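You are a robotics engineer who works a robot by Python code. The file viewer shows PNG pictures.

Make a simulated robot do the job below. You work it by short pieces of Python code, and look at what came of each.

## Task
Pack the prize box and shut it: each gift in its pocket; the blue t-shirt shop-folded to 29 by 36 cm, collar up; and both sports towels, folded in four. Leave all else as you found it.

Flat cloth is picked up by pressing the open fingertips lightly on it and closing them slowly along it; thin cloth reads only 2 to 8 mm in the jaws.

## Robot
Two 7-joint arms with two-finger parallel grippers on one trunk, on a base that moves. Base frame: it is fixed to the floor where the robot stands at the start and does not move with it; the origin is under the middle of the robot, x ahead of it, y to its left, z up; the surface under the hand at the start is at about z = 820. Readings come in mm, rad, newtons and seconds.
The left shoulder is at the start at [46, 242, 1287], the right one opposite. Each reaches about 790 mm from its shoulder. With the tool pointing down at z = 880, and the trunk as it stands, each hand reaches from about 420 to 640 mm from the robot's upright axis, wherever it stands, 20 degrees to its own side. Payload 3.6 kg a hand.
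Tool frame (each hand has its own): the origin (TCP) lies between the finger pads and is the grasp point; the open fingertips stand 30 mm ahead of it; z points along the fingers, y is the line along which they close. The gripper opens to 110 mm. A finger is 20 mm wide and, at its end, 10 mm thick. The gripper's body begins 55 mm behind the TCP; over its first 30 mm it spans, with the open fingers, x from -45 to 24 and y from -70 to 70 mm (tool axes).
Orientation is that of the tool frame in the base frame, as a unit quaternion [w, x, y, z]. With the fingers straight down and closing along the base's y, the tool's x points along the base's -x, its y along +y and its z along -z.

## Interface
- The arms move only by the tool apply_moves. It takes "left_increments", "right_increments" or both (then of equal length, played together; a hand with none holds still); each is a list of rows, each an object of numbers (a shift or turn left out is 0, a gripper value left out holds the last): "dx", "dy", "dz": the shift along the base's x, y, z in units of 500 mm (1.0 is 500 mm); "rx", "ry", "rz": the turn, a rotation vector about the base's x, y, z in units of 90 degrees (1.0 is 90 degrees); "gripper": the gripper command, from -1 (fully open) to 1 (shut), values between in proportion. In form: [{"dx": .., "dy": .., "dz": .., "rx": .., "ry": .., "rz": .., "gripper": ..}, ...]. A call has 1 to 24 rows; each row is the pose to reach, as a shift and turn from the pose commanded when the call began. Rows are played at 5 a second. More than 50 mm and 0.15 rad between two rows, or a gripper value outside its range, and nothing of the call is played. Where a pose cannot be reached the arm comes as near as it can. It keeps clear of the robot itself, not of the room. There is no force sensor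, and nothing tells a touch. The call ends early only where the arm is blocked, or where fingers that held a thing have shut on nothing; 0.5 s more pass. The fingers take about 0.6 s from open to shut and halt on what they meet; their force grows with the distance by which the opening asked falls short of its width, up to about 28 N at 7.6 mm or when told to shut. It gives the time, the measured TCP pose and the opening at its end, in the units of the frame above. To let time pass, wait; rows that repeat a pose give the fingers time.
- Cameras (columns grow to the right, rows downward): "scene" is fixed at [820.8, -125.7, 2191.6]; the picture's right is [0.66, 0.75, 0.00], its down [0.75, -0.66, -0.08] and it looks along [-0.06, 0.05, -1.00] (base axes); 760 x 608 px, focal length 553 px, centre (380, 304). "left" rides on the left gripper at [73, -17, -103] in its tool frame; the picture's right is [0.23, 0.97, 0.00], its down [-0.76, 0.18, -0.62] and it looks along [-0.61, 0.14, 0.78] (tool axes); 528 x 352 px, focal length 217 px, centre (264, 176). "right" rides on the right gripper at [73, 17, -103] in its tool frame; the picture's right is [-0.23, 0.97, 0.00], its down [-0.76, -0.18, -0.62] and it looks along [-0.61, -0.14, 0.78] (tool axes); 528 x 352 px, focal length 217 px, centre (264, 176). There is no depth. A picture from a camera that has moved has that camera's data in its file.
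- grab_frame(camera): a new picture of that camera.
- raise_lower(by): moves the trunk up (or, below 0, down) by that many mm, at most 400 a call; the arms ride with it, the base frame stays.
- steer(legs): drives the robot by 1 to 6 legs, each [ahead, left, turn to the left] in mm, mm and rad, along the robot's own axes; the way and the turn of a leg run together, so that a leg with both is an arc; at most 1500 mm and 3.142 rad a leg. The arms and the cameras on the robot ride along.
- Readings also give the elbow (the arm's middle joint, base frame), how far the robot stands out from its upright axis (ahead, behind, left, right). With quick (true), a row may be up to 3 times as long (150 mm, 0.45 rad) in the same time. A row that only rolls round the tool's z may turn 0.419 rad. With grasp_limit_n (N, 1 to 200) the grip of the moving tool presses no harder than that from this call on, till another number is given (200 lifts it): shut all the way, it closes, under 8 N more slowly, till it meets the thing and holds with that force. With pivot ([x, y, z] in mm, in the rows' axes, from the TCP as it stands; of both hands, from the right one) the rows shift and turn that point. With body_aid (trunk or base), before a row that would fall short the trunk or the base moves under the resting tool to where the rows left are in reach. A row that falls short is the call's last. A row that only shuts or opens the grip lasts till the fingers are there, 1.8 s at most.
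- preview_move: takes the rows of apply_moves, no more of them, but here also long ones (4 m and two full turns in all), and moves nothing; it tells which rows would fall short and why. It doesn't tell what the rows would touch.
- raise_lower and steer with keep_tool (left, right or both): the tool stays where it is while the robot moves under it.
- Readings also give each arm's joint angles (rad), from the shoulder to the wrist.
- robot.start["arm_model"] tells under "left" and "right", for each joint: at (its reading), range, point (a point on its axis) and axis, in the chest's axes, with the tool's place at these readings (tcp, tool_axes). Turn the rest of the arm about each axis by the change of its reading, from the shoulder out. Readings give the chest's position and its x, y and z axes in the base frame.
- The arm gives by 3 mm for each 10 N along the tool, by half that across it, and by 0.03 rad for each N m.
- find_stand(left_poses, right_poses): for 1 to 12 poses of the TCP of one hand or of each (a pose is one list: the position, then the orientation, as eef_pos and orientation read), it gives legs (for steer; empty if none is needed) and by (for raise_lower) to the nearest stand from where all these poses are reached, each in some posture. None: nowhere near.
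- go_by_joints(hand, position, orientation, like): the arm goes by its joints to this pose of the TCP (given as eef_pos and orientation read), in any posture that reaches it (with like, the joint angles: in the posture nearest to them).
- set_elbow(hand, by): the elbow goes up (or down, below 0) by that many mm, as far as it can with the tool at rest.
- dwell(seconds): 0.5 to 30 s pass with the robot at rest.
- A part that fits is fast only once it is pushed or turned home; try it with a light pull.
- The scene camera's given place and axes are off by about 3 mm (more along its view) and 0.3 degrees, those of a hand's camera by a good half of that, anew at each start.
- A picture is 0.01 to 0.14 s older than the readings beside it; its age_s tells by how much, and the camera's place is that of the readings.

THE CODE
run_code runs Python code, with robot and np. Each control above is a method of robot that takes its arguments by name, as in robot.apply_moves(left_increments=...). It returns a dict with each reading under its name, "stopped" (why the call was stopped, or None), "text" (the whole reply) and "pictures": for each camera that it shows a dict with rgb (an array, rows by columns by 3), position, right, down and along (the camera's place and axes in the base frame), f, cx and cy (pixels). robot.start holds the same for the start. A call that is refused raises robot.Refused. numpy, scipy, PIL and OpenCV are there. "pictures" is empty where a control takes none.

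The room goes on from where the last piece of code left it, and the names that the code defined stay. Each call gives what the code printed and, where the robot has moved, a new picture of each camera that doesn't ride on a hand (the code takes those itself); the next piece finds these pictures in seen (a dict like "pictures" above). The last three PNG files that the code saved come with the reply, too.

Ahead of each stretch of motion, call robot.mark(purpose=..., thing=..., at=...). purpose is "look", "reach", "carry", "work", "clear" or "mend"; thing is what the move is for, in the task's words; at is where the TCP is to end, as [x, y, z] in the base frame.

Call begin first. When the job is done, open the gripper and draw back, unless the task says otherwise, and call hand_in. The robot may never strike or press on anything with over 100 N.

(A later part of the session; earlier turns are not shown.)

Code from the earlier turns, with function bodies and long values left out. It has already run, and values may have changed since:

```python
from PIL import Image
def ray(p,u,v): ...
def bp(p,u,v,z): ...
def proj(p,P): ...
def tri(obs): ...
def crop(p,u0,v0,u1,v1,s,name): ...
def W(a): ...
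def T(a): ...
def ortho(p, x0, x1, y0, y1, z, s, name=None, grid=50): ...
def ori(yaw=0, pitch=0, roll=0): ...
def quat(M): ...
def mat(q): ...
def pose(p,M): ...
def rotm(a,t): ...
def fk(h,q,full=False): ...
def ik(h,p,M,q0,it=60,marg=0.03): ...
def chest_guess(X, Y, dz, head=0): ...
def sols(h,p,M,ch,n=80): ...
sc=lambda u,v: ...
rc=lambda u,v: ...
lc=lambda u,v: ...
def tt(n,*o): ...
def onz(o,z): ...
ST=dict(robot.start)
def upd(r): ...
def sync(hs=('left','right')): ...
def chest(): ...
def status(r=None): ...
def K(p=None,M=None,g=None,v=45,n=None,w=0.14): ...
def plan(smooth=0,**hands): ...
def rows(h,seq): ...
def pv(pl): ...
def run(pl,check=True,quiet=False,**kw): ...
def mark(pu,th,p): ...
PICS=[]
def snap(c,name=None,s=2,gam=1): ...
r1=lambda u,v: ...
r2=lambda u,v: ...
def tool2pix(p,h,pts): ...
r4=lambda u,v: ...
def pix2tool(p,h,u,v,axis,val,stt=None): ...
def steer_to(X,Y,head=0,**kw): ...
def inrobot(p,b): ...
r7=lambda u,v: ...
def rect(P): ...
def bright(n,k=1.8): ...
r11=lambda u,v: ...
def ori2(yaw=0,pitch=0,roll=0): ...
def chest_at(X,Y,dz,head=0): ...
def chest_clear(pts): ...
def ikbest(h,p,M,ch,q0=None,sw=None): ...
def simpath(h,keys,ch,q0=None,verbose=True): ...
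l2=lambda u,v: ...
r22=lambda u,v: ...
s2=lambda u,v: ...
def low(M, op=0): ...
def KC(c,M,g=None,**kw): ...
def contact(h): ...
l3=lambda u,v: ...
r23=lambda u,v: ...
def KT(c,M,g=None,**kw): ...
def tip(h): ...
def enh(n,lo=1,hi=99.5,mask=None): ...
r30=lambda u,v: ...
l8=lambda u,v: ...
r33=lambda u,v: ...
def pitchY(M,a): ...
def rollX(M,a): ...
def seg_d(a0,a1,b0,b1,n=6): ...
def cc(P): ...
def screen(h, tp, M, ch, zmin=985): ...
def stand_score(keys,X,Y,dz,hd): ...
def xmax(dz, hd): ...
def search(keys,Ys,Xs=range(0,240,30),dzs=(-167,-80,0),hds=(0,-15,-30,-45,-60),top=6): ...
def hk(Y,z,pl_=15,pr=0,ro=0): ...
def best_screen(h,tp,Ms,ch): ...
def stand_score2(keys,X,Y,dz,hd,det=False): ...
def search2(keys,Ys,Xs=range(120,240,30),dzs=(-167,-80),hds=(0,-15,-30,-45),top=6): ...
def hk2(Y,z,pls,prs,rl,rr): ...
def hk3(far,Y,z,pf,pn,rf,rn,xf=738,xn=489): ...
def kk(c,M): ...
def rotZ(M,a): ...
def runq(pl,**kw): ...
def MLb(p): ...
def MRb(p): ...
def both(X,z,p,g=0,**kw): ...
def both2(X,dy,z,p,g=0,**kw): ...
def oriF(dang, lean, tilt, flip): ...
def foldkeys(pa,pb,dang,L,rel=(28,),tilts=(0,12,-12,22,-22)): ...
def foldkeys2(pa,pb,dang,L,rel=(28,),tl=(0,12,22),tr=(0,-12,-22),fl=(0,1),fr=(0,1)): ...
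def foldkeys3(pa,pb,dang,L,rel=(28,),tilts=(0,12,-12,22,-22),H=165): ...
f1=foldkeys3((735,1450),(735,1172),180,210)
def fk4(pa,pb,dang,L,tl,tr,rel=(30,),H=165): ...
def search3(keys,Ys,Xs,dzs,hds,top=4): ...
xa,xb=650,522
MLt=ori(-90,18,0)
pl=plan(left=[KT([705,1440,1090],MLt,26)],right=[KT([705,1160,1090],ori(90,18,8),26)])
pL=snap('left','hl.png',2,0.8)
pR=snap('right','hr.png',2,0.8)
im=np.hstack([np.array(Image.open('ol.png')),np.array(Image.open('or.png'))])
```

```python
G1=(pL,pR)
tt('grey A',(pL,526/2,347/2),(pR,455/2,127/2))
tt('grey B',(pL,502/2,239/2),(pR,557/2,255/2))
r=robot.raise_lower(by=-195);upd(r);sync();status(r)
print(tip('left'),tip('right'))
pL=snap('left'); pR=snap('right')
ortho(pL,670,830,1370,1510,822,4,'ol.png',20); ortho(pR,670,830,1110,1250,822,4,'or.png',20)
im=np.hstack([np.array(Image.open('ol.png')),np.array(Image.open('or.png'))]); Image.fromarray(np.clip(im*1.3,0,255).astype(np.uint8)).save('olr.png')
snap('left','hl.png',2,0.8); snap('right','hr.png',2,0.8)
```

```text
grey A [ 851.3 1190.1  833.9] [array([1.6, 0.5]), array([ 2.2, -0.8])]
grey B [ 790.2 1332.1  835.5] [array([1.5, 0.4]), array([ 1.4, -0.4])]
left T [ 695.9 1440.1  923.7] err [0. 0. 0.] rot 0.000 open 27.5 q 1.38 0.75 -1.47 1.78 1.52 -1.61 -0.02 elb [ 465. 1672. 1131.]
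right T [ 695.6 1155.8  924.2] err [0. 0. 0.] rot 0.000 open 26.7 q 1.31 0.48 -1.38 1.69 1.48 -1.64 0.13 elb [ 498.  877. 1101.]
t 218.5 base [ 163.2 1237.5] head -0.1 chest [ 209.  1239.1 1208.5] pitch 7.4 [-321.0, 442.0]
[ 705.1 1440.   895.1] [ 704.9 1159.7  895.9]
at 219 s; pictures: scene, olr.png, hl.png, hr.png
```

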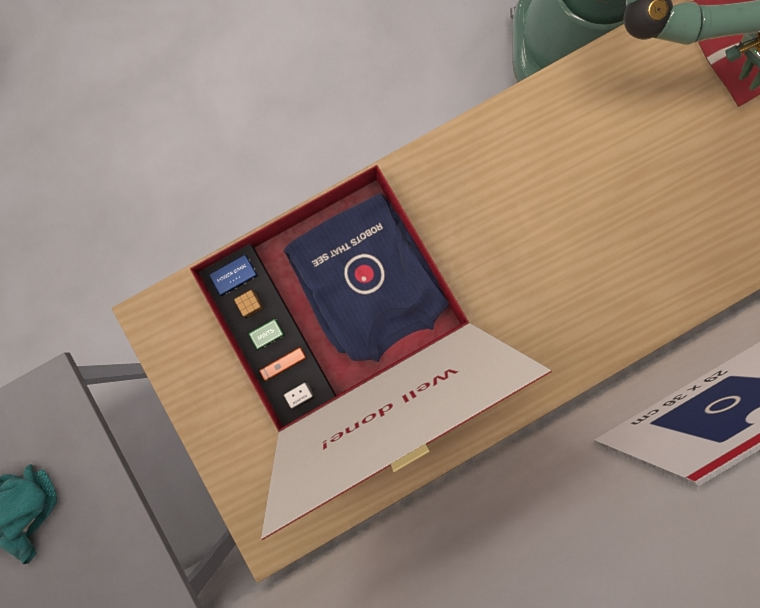

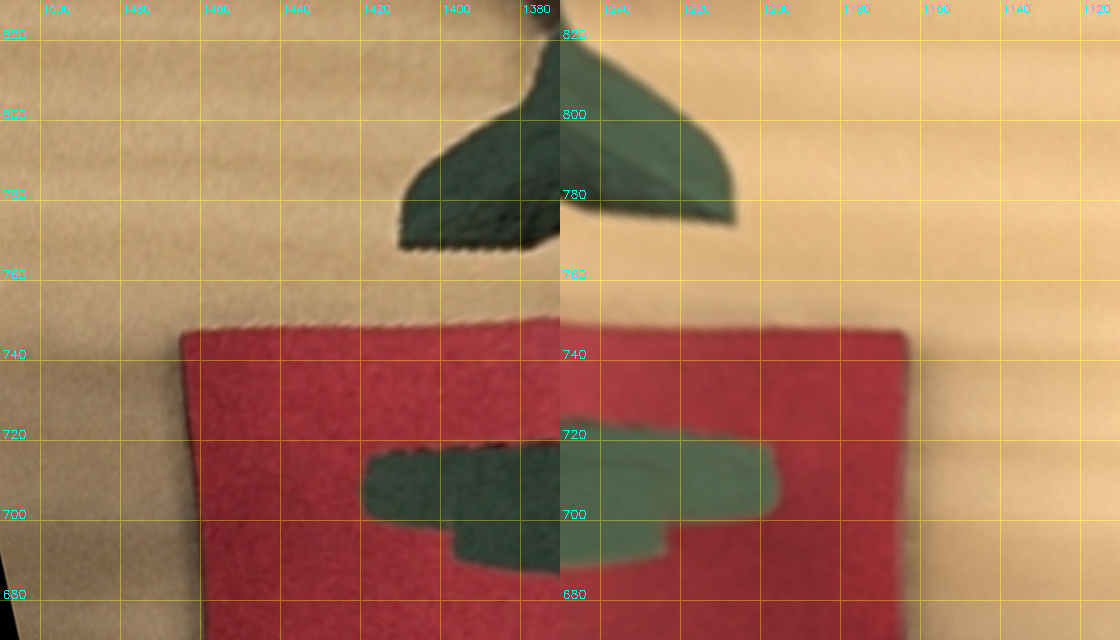

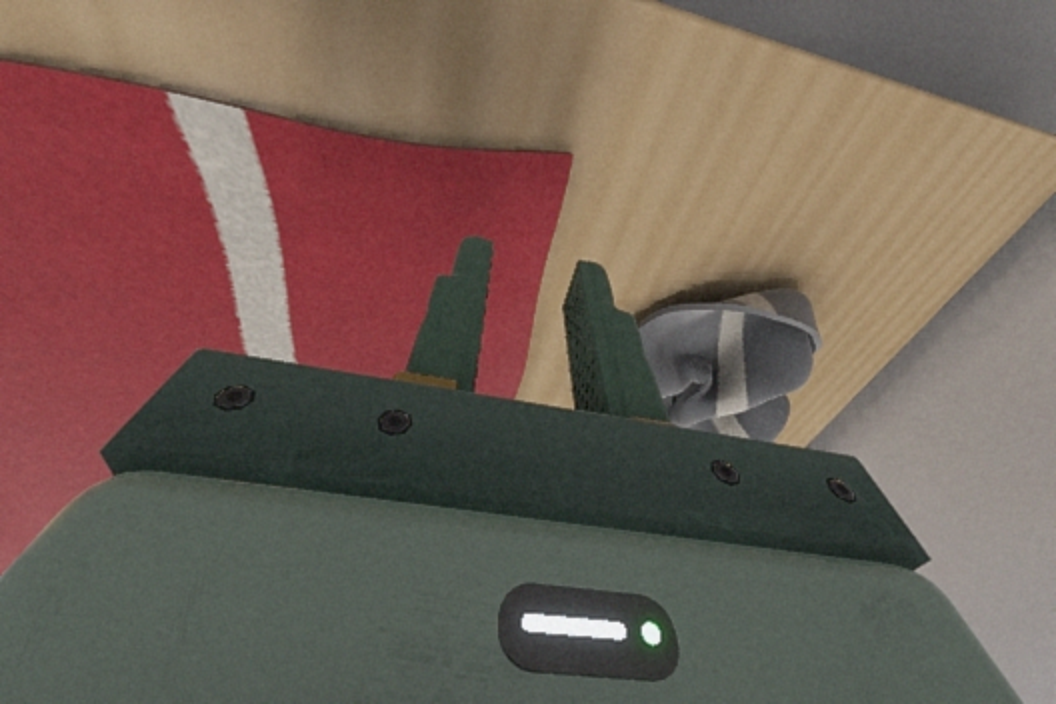

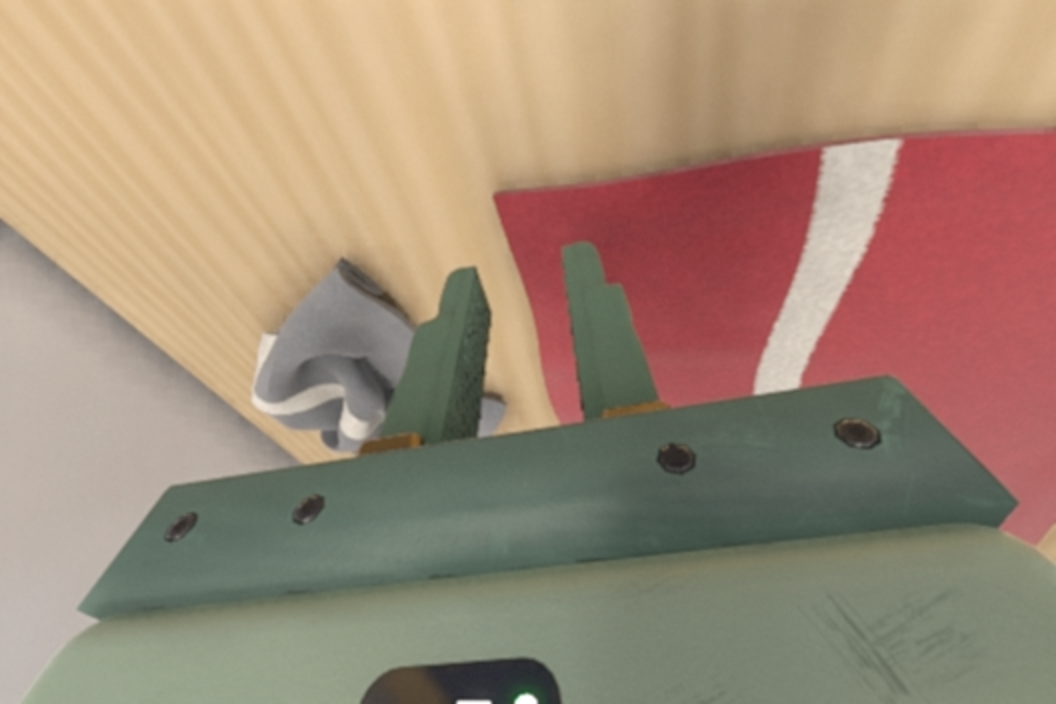

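```python
MLf=ori(-90,-3,0); MRf=ori(90,-3,0)
pl=plan(left=[KT([737,1440,838],MLf,26,v=30),KT([737,1440,820.5],MLf,26,n=2)],right=[KT([737,1188,840],MRf,26,v=30),KT([737,1188,822.5],MRf,26,n=2)])
run(pl)
print(tip('left'),tip('right'))
pL=snap('left'); pR=snap('right')
def two(pL,pR,name='lr.png',box=(170,50,360,200),s=3,g=0.75):
    u0,v0,u1,v1=box
    a=np.hstack([pL['rgb'][v0:v1,u0:u1],pR['rgb'][v0:v1,u0:u1]]);a=np.clip((a/255.)**g*255,0,255).astype(np.uint8)
    Image.fromarray(a).resize((a.shape[1]*s,a.shape[0]*s),Image.BICUBIC).save(name)
two(pL,pR)
```

```text
left T [ 737.8 1440.   853.5] err [-0.7  0.   3. ] rot 0.005 open 25.1 q 1.34 0.43 -1.46 1.07 1.85 -1.71 -0.41 elb [ 506. 1586. 1106.]
right T [ 738.5 1188.3  855.9] err [-0.1  0.3  3.4] rot 0.003 open 26.7 q 1.33 0.03 -1.38 0.78 1.77 -1.76 -0.29 elb [ 522. 1017. 1098.]
t 220.2 base [ 163.2 1237.5] head -0.1 chest [ 207.6 1239.3 1208.6] pitch 7.3 [-321.0, 442.0]
[ 736.3 1440.2  823.5] [ 736.8 1188.4  825.9]
at 220 s; pictures: scene, lr.png
```

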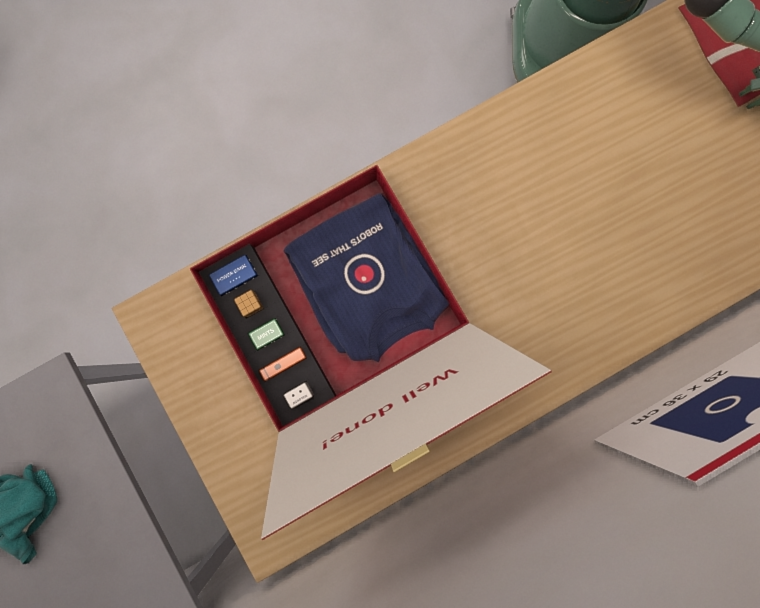

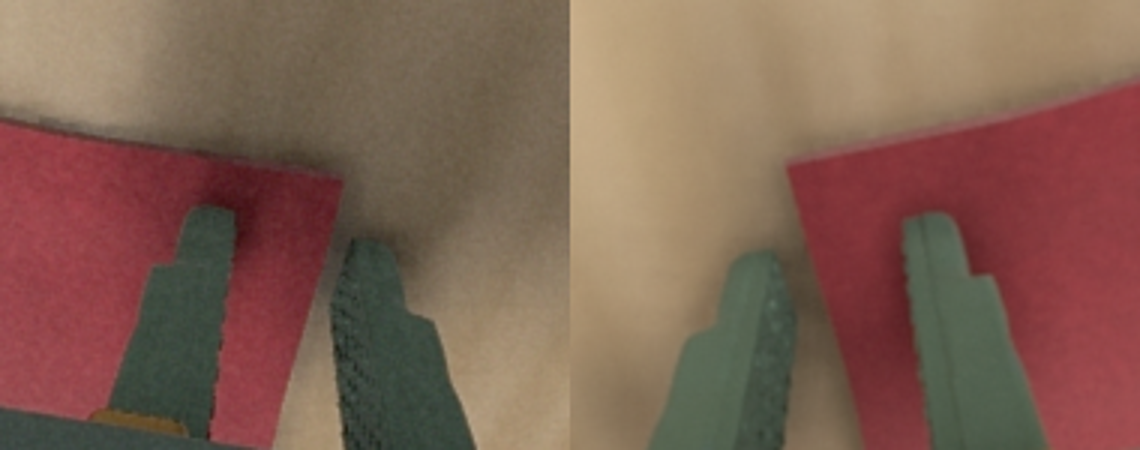

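```python
pl=plan(left=[KT([727,1440,821.3],MLf,5,n=6),K(g=0,n=3)],right=[KT([726.5,1188,823.6],MRf,5,n=6),K(g=0,n=3)])
runq(pl)
pL=snap('left'); pR=snap('right');two(pL,pR)
```

```text
left T [ 729.1 1439.6  854.8] err [ 0.6 -0.4  3.5] rot 0.007 open 7.8 q 1.34 0.47 -1.46 1.15 1.85 -1.70 -0.37 elb [ 502. 1596. 1106.]
right T [ 729.2 1188.9  857.3] err [1.2 0.9 3.7] rot 0.009 open 8.1 q 1.32 0.07 -1.39 0.89 1.77 -1.77 -0.23 elb [ 521. 1002. 1095.]
t 231.7 base [ 163.2 1237.5] head -0.1 chest [ 208.5 1238.9 1208.6] pitch 7.4 [-321.0, 442.0]
at 232 s; pictures: scene, lr.png
```

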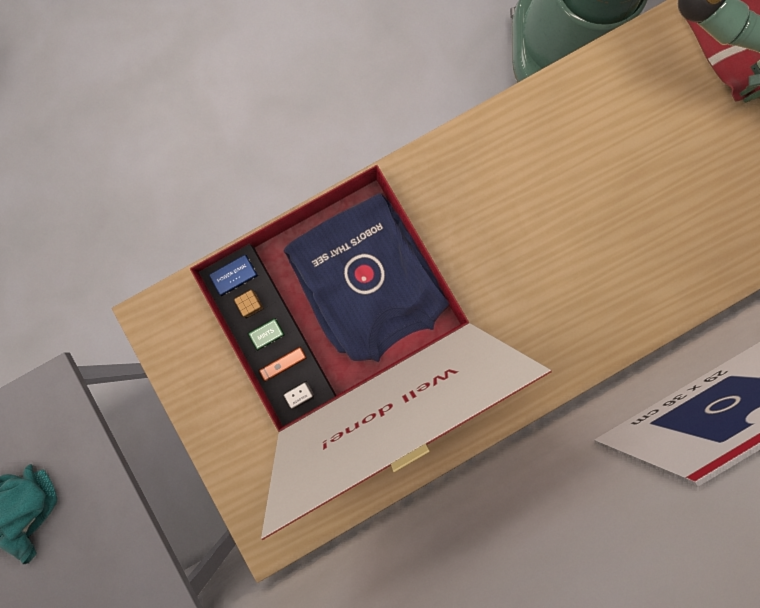

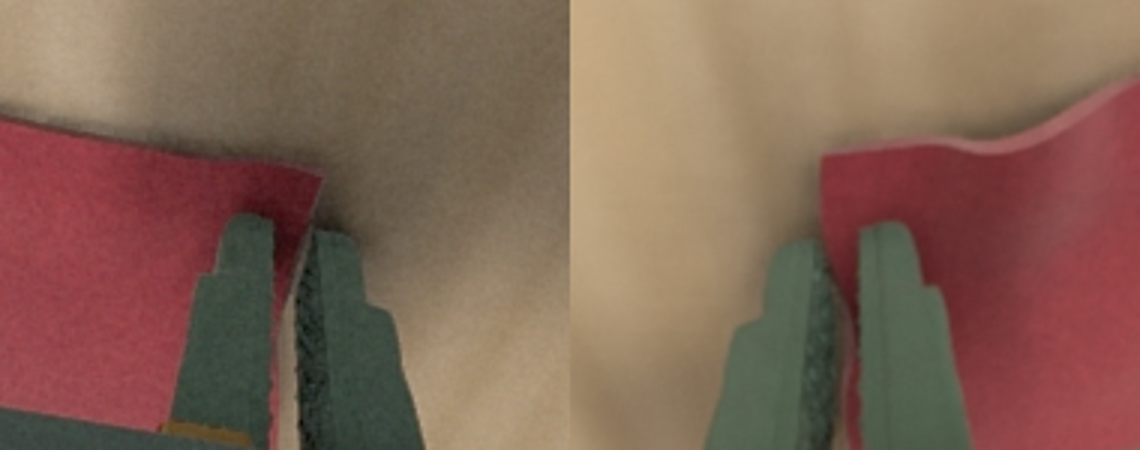

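```python
two(pL,pR,'lr.png',(225,85,310,210),7,0.6)
print(ST['t'])
```

```text
231.7
at 232 s; pictures: lr.png
```

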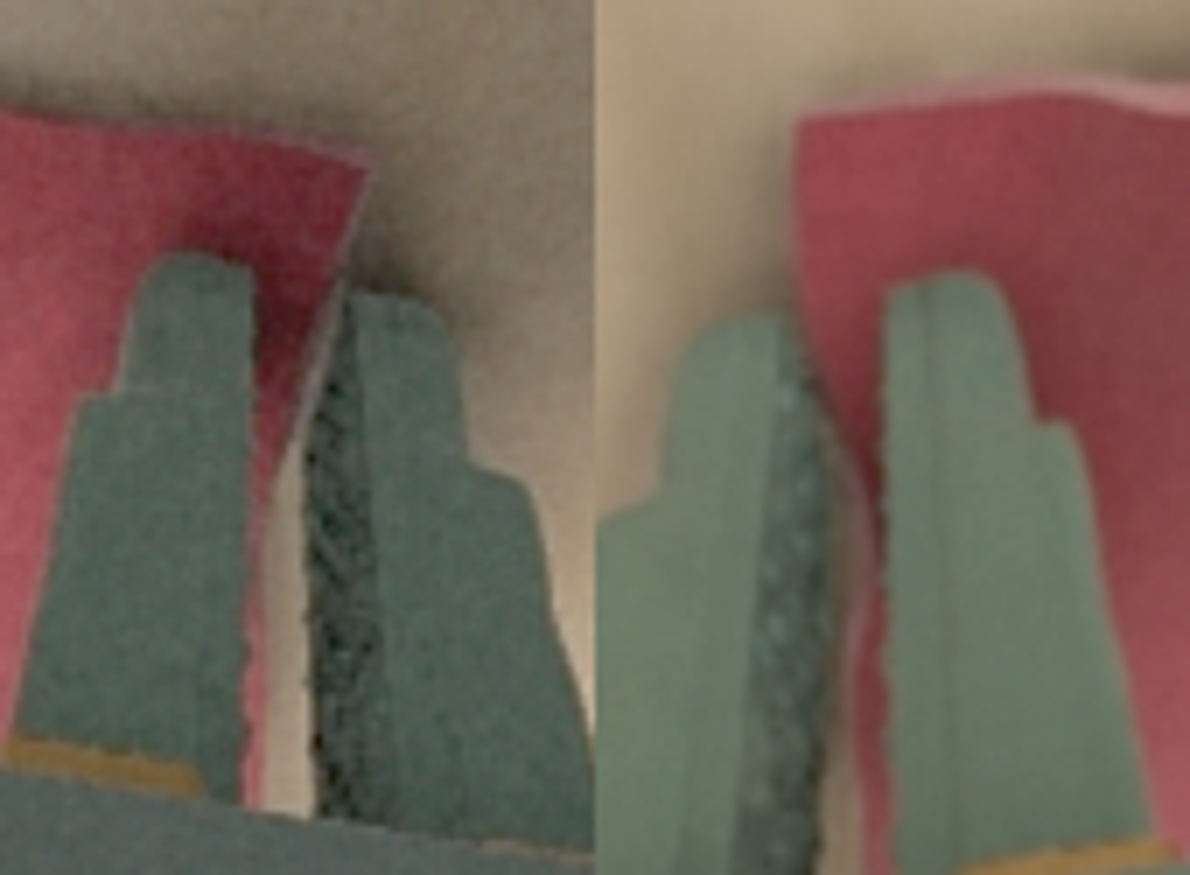

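```python
mark('work','red sports towel (first fold)',[520,1440,865])
pl=plan(left=[KT([727,1440,845],MLf,0,n=3)],right=[KT([726.5,1188,847],MRf,0,n=3)])
runq(pl)
pL=snap('left'); pR=snap('right');two(pL,pR)
```

```text
left T [ 728.8 1440.3  875. ] err [0.2 0.3 0. ] rot 0.003 open 2.7 q 1.37 0.49 -1.46 1.19 1.89 -1.75 -0.33 elb [ 503. 1602. 1116.]
right T [ 728.6 1188.   876.2] err [ 0.5  0.  -0.8] rot 0.006 open 3.8 q 1.35 0.10 -1.38 0.94 1.81 -1.83 -0.17 elb [ 523.  995. 1102.]
t 232.9 base [ 163.2 1237.5] head -0.1 chest [ 209.5 1239.2 1208.5] pitch 7.4 [-321.0, 442.0]
at 233 s; pictures: scene, lr.png
```

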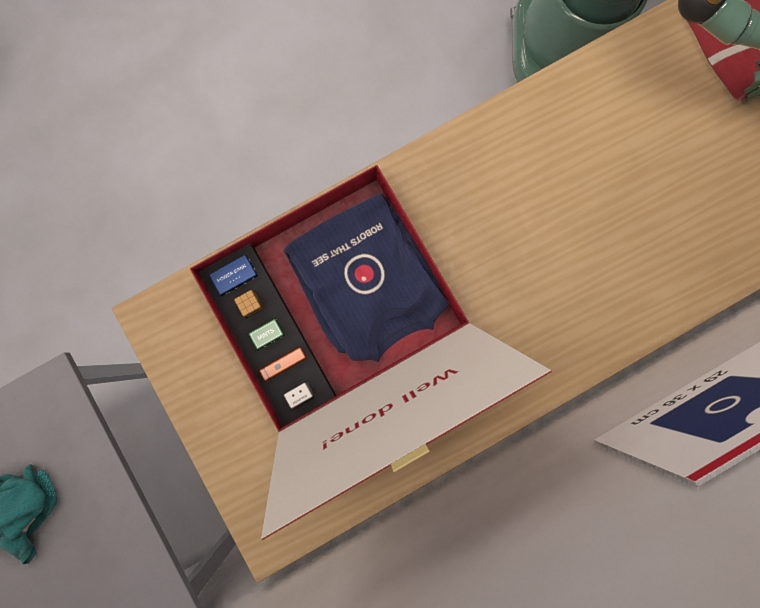

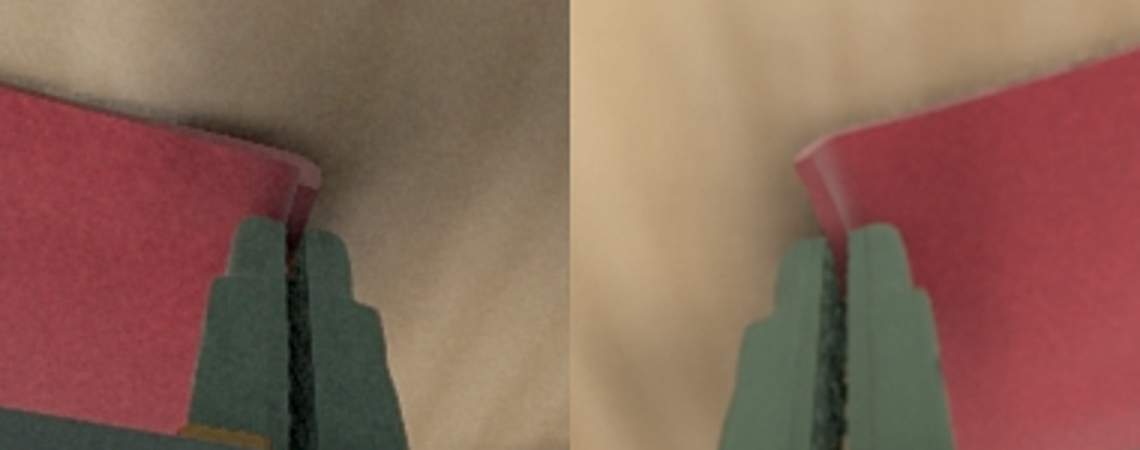

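```python
pl=plan(left=[KT([730,1440,970],ori(-90,8,0),0,v=30)],right=[KT([730,1188,972],ori(90,8,0),0,v=30)])
runq(pl)
pL=snap('left'); pR=snap('right')
def pairo(pL,pR,x0,x1,y0,y1,z,s,name='olr.png',grid=20,k=1.3,yl=None,yr=None):
    yl=yl or (y0,y1);yr=yr or (y0,y1)
    ortho(pL,x0,x1,yl[0],yl[1],z,s,'ol.png',grid); ortho(pR,x0,x1,yr[0],yr[1],z,s,'or.png',grid)
    im=np.hstack([np.array(Image.open('ol.png')),np.array(Image.open('or.png'))]); Image.fromarray(np.clip(im*k,0,255).astype(np.uint8)).save(name)
pairo(pL,pR,420,800,1120,1520,823,1.6)
snap('left','hl.png',2,0.8); snap('right','hr.png',2,0.8)
```

```text
left T [ 725.8 1440.5  999.4] err [-0.   0.5 -0.3] rot 0.002 open 2.7 q 1.57 0.64 -1.44 1.54 1.95 -1.86 -0.09 elb [ 495. 1645. 1175.]
right T [ 725.5 1188.3 1001.3] err [-0.4  0.3 -0.4] rot 0.005 open 3.8 q 1.54 0.24 -1.38 1.34 1.91 -1.97 0.13 elb [ 535.  950. 1162.]
t 234.4 base [ 163.2 1237.5] head -0.1 chest [ 209.3 1239.3 1208.5] pitch 7.4 [-321.0, 442.0]
at 235 s; pictures: scene, olr.png, hl.png, hr.png
```

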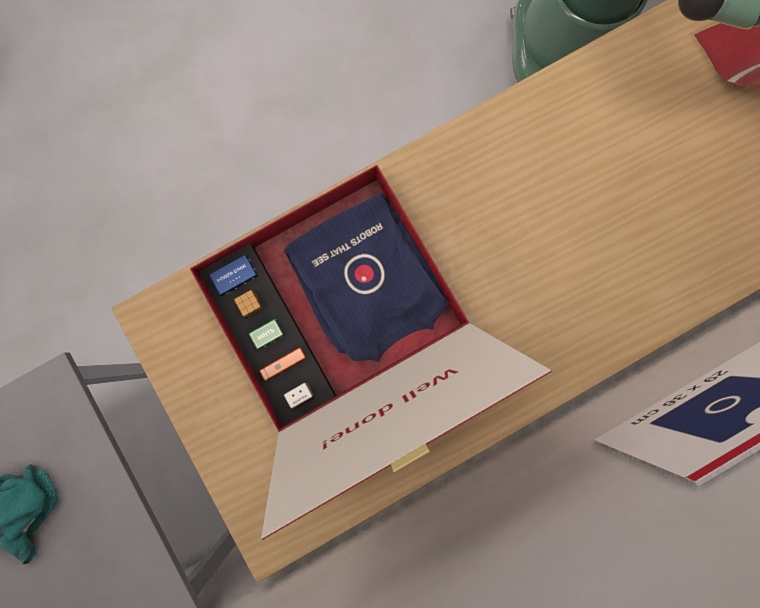

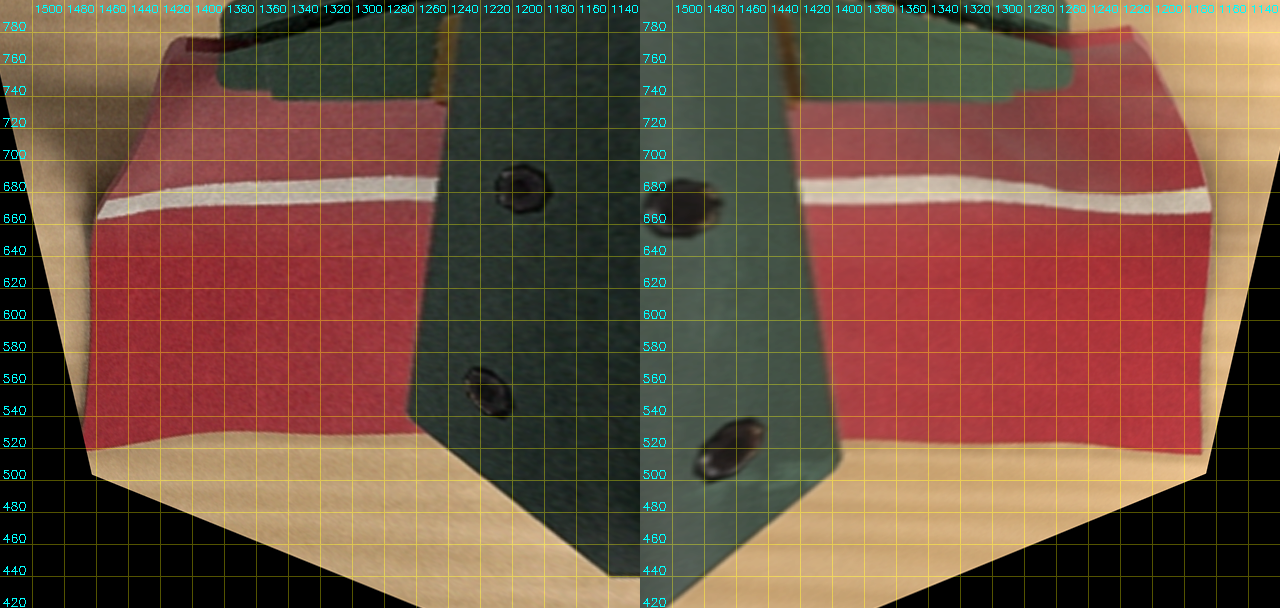

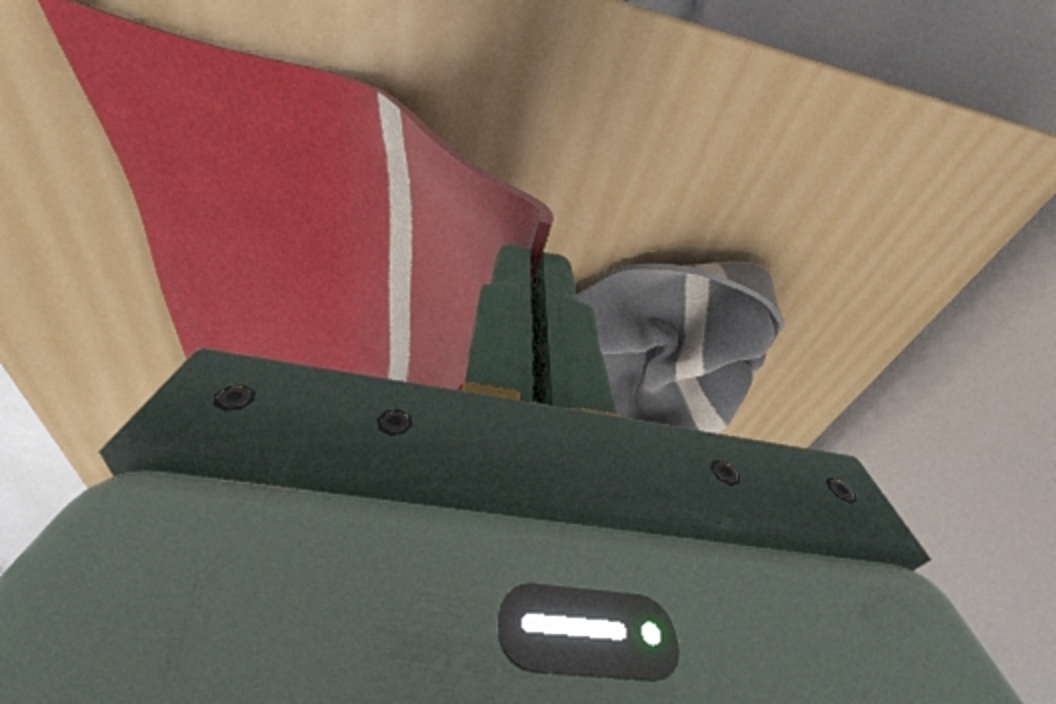

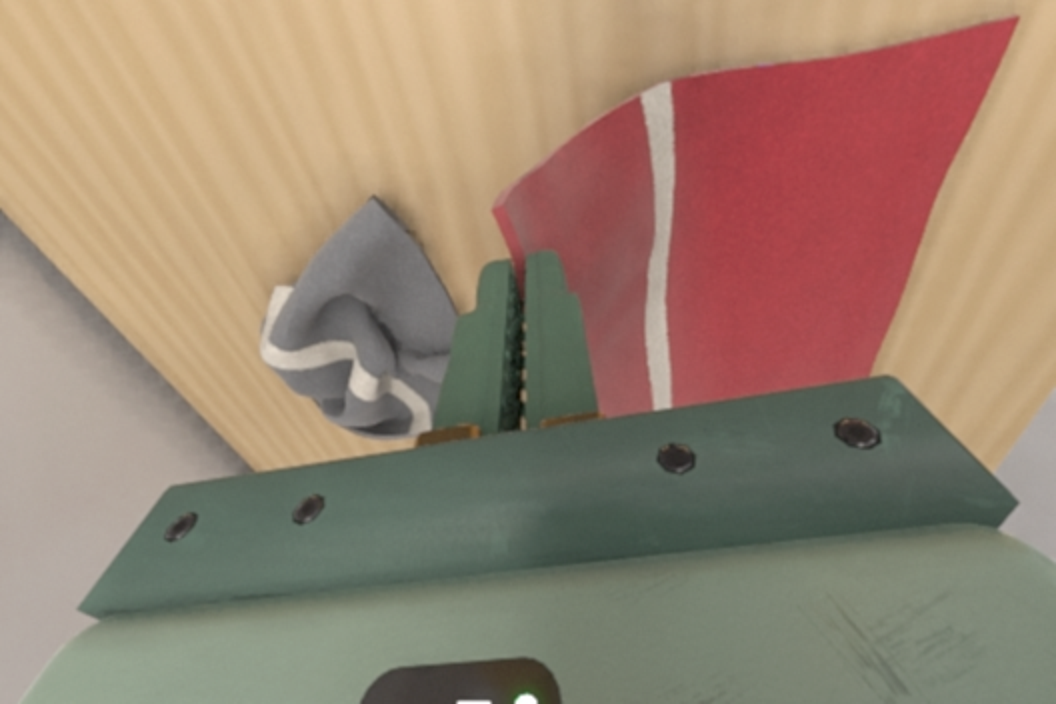

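```python
G2=(pL,pR)
def fold1(lean,tr):
    kl=[KT([655,1442,955],ori(-90,15,0),0,v=30),KT([572,1444,895],ori(-90,lean-5,0),0,v=30),KT([530,1444,836],ori(-90,lean,0),0,v=22)]
    kr=[KT([652,1190,957],ori(90,15,tr/2),0,v=30),KT([568,1192,897],ori(90,lean-5,tr),0,v=30),KT([526,1192,838+tr/6],ori(90,lean,tr),0,v=22)]
    return kl,kr
for lean,tr in ((32,0),(32,10),(28,10),(25,12)):
    kl,kr=fold1(lean,tr)
    kl2=kl+[KT([508,1444,838],ori(-90,lean,0),14),KT([505,1444,880],ori(-90,lean-10,0),14)];kr2=kr+[KT([504,1192,841],ori(90,lean,tr),14),KT([502,1192,880],ori(90,lean-10,tr),14)]
    print(lean,tr,pv(plan(left=kl2,right=kr2)))
```

```text
PREVIEW 14 [ 0  1  2  3  4  5  6  7  8  9 10 11 12 13] left hand would fall short: row 13, 14 (row 13: joint 4 at its end (1 is at the shoulder); short by 16.0 mm and 0.052 rad; the last pose is in reach with the trunk moved by 50.0 mm; with body_aid the robot looks for a place from which the rows are in reach)
right hand would fall short: row 12 (row 12: the arm would meet the robot's body; short by 11.0 mm and 0.0 rad; another posture of the arm reaches the last pose; with body_aid the robot looks for a place from which the rows are in reach)
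32 0 False
PREVIEW 14 [ 0  1  2  3  4  5  6  7  8  9 10 11 12 13] left hand would fall short: row 13, 14 (row 13: joint 4 at its end (1 is at the shoulder); short by 16.0 mm and 0.052 rad; the last pose is in reach with the trunk moved by 50.0 mm; with body_aid the robot looks for a place from which the rows are in reach)
32 10 False
28 10 True
25 12 True
at 235 s; pictures: scene
```

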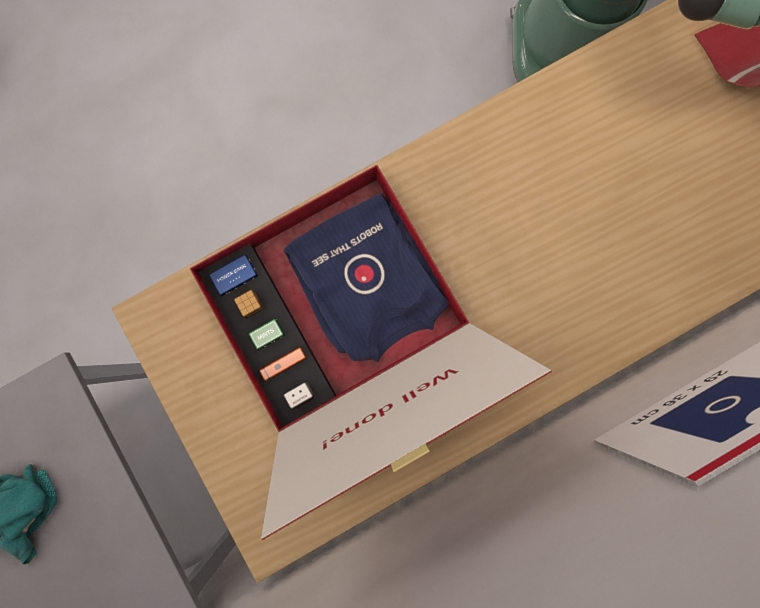

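```python
kl,kr=fold1(27,8)
run(plan(smooth=1,left=kl,right=kr))
pL=snap('left','hl.png',2,0.8); pR=snap('right','hr.png',2,0.8)
pairo(pL,pR,480,720,1120,1520,826,3.5,yl=(1370,1510),yr=(1130,1270))
```

```text
left T [ 516.1 1443.5  862.9] err [-0.3 -0.5  0.2] rot 0.006 open 2.7 q 1.11 0.98 -1.71 2.42 0.92 -1.71 0.54 elb [ 392. 1724. 1092.]
right T [ 512.1 1188.9  865.1] err [-0.3  0.6 -0.7] rot 0.006 open 3.8 q 1.14 0.48 -1.72 2.25 1.06 -1.91 0.88 elb [ 472.  880. 1046.]
t 237.3 base [ 163.2 1237.5] head -0.1 chest [ 209.8 1239.3 1207.2] pitch 7.5 [-321.0, 442.0]
at 237 s; pictures: scene, ol.png, or.png, olr.png
```

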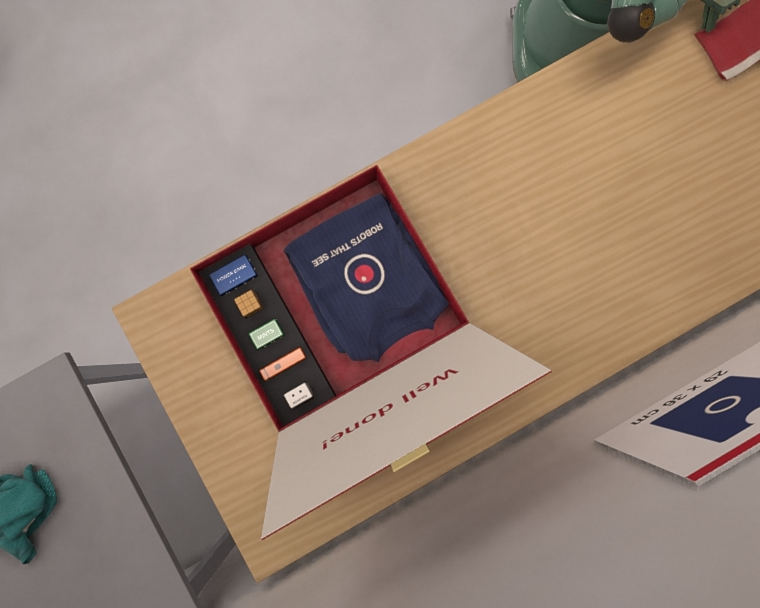

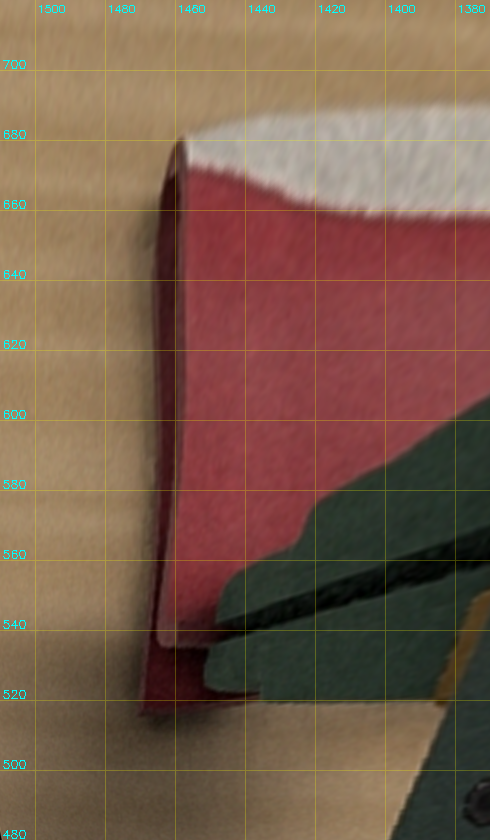

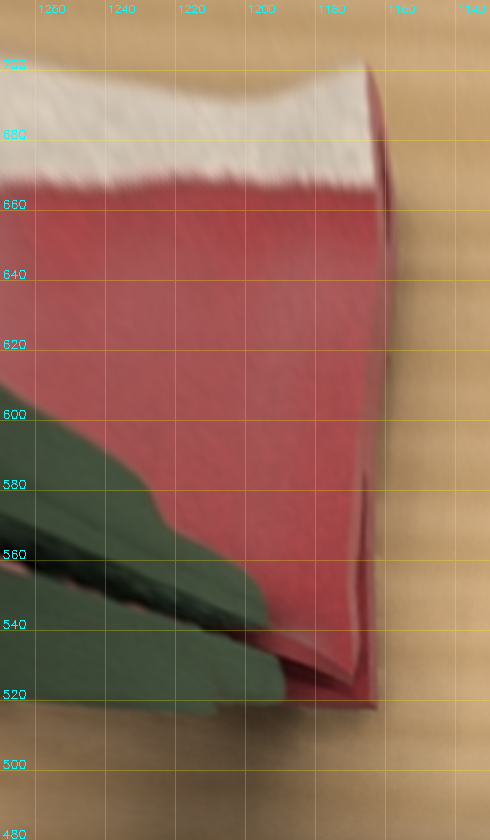

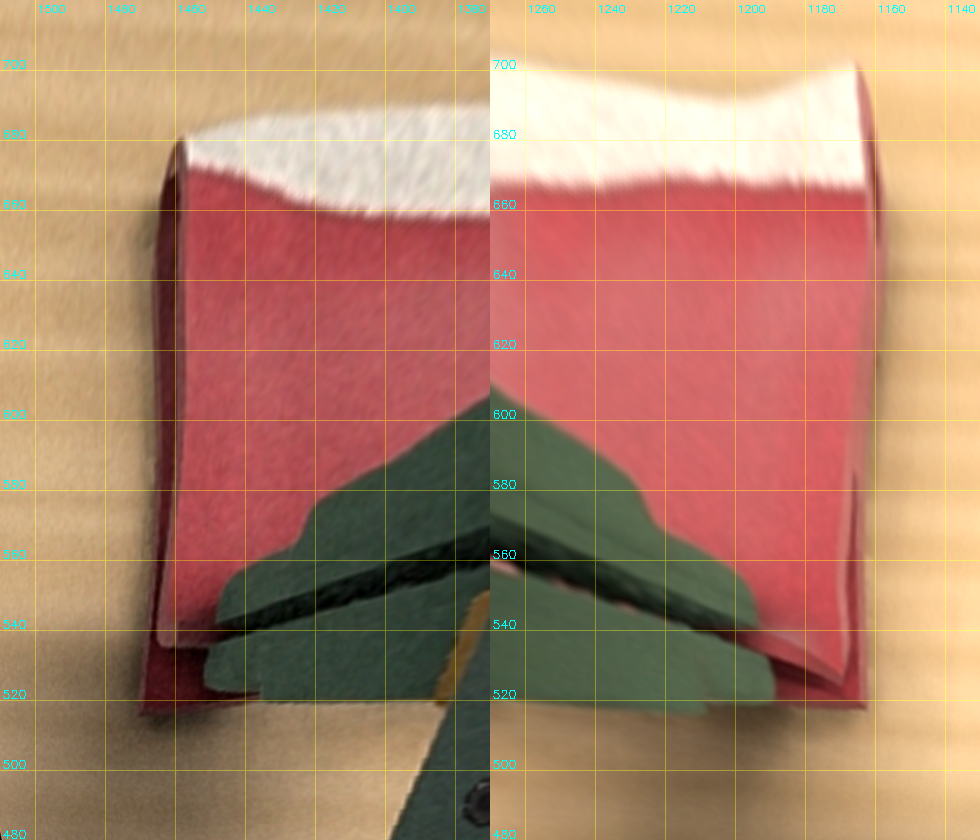

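```python
kl=[KT([523,1445,835],ori(-90,27,0),0,n=1)];kr=[KT([522,1191,838],ori(90,27,8),0,n=1)]
run(plan(left=kl,right=kr),quiet=True)
mark('clear','red sports towel',[520,1440,930])
kl=[KT([516,1445,837],ori(-90,26,0),14,n=2),KT([508,1445,846],ori(-90,23,0),16,n=1),KT([535,1440,900],ori(-90,16,0),30,v=35)]
kr=[KT([515,1191,840],ori(90,26,8),14,n=2),KT([507,1191,849],ori(90,23,8),16,n=1),KT([535,1191,900],ori(90,16,8),30,v=35)]
run(plan(left=kl,right=kr),quiet=True)
pL=snap('left'); pR=snap('right')
pairo(pL,pR,480,720,1120,1520,826,3,name='red1.png',yl=(1320,1510),yr=(1130,1320))
for i,p in enumerate((G1[0],G1[1],G2[0],G2[1])):
    uv=proj(p,W([910,1300,840]));u,v=int(uv[0]),int(uv[1]);crop(p,u-60,v-60,u+60,v+60,5,'g%d.png'%i)
ims=[np.array(Image.open('g%d.png'%i)) for i in range(4)]
Image.fromarray(np.clip(np.vstack([np.hstack(ims[:2]),np.hstack(ims[2:])])*1.5,0,255).astype(np.uint8)).save('g.png')
bright('red1.png',1.0)
```

```text
at 240 s; pictures: scene, g3.png, g.png, red1.png
```

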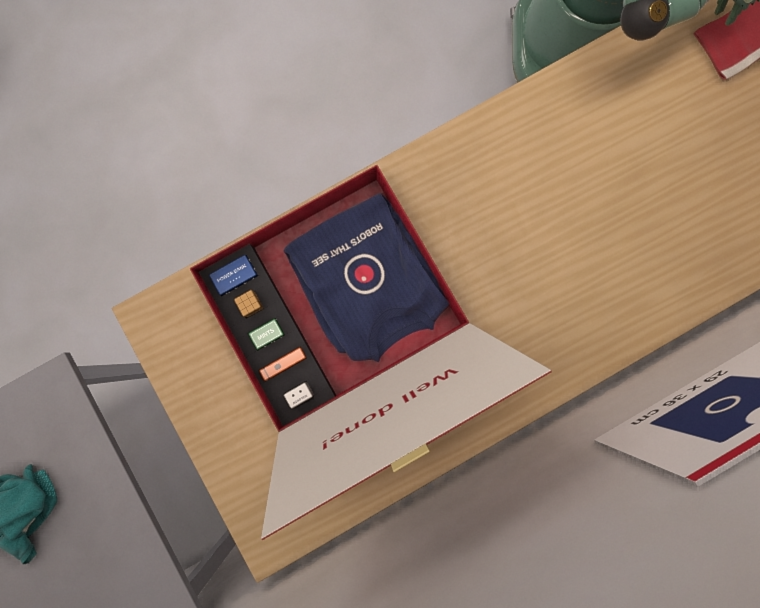

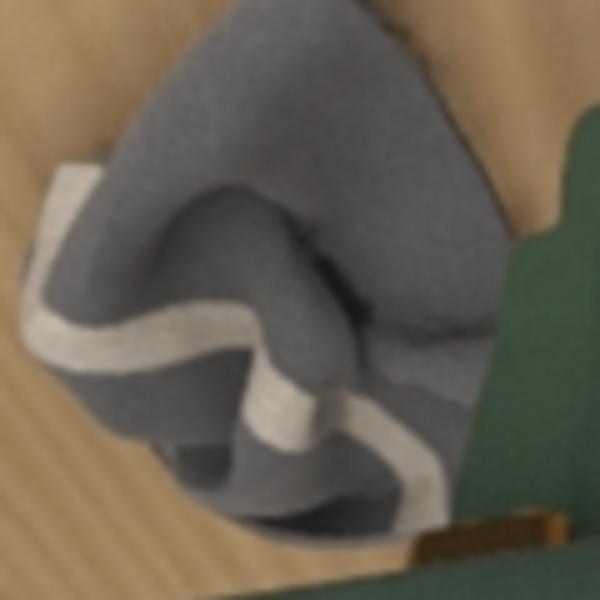

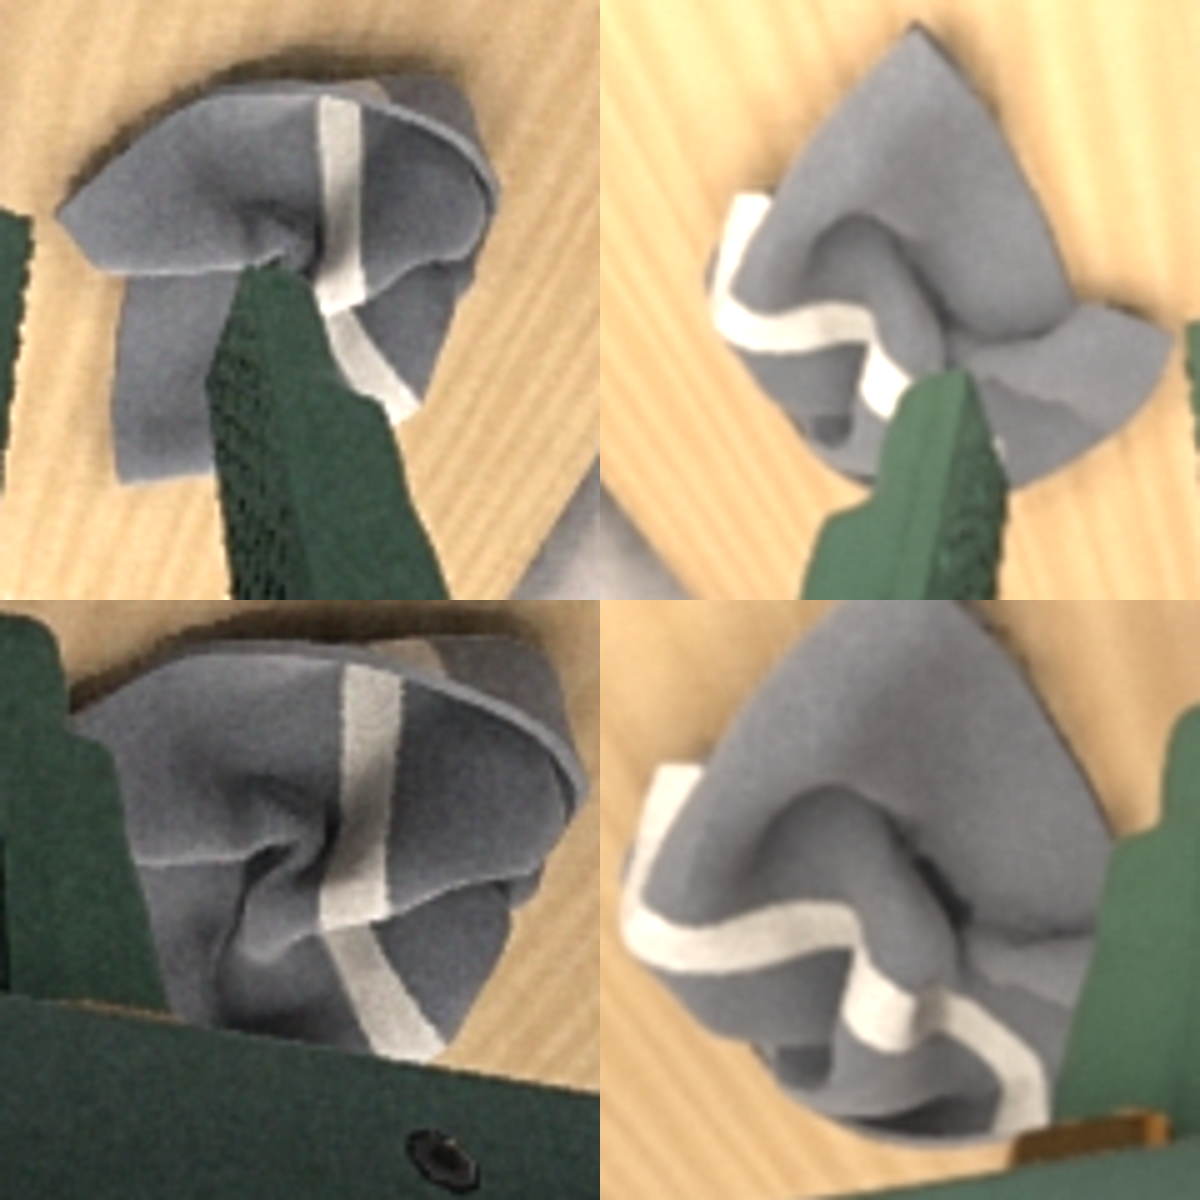

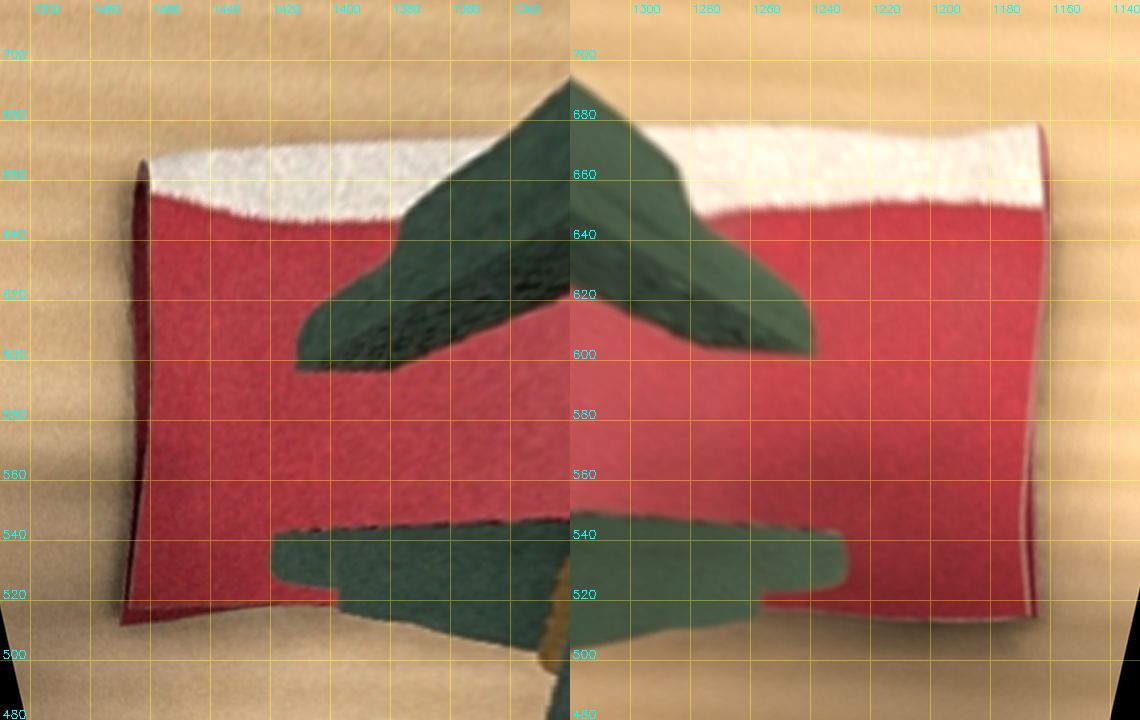

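```python
mark('reach','grey sports towel (free corner)',[795,1340,855])
MLg=ori2(-45,18)
pl=plan(left=[KT([770,1362,900],MLg,40,v=40)])
run(pl)
pL=snap('left','hl.png',2,0.8);G3=pL
crop(pL,150,20,400,220,5,'c1.png'); bright('c1.png',1.5)
```

```text
left T [ 762.8 1368.3  928.3] err [-0.7 -0.3 -0.2] rot 0.006 open 38.6 q 1.38 0.49 -1.35 1.34 1.70 -1.49 0.48 elb [ 505. 1602. 1119.]
right T [ 526.6 1188.   927.6] err [-0.1  1.  -1. ] rot 0.006 open 29.7 q 1.31 0.50 -1.55 2.25 1.51 -1.90 0.78 elb [ 494.  873. 1096.]
t 241.4 base [ 163.2 1237.4] head -0.1 chest [ 209.9 1239.2 1207.2] pitch 7.5 [-321.0, 442.0]
at 241 s; pictures: scene, hl.png, c1.png
```

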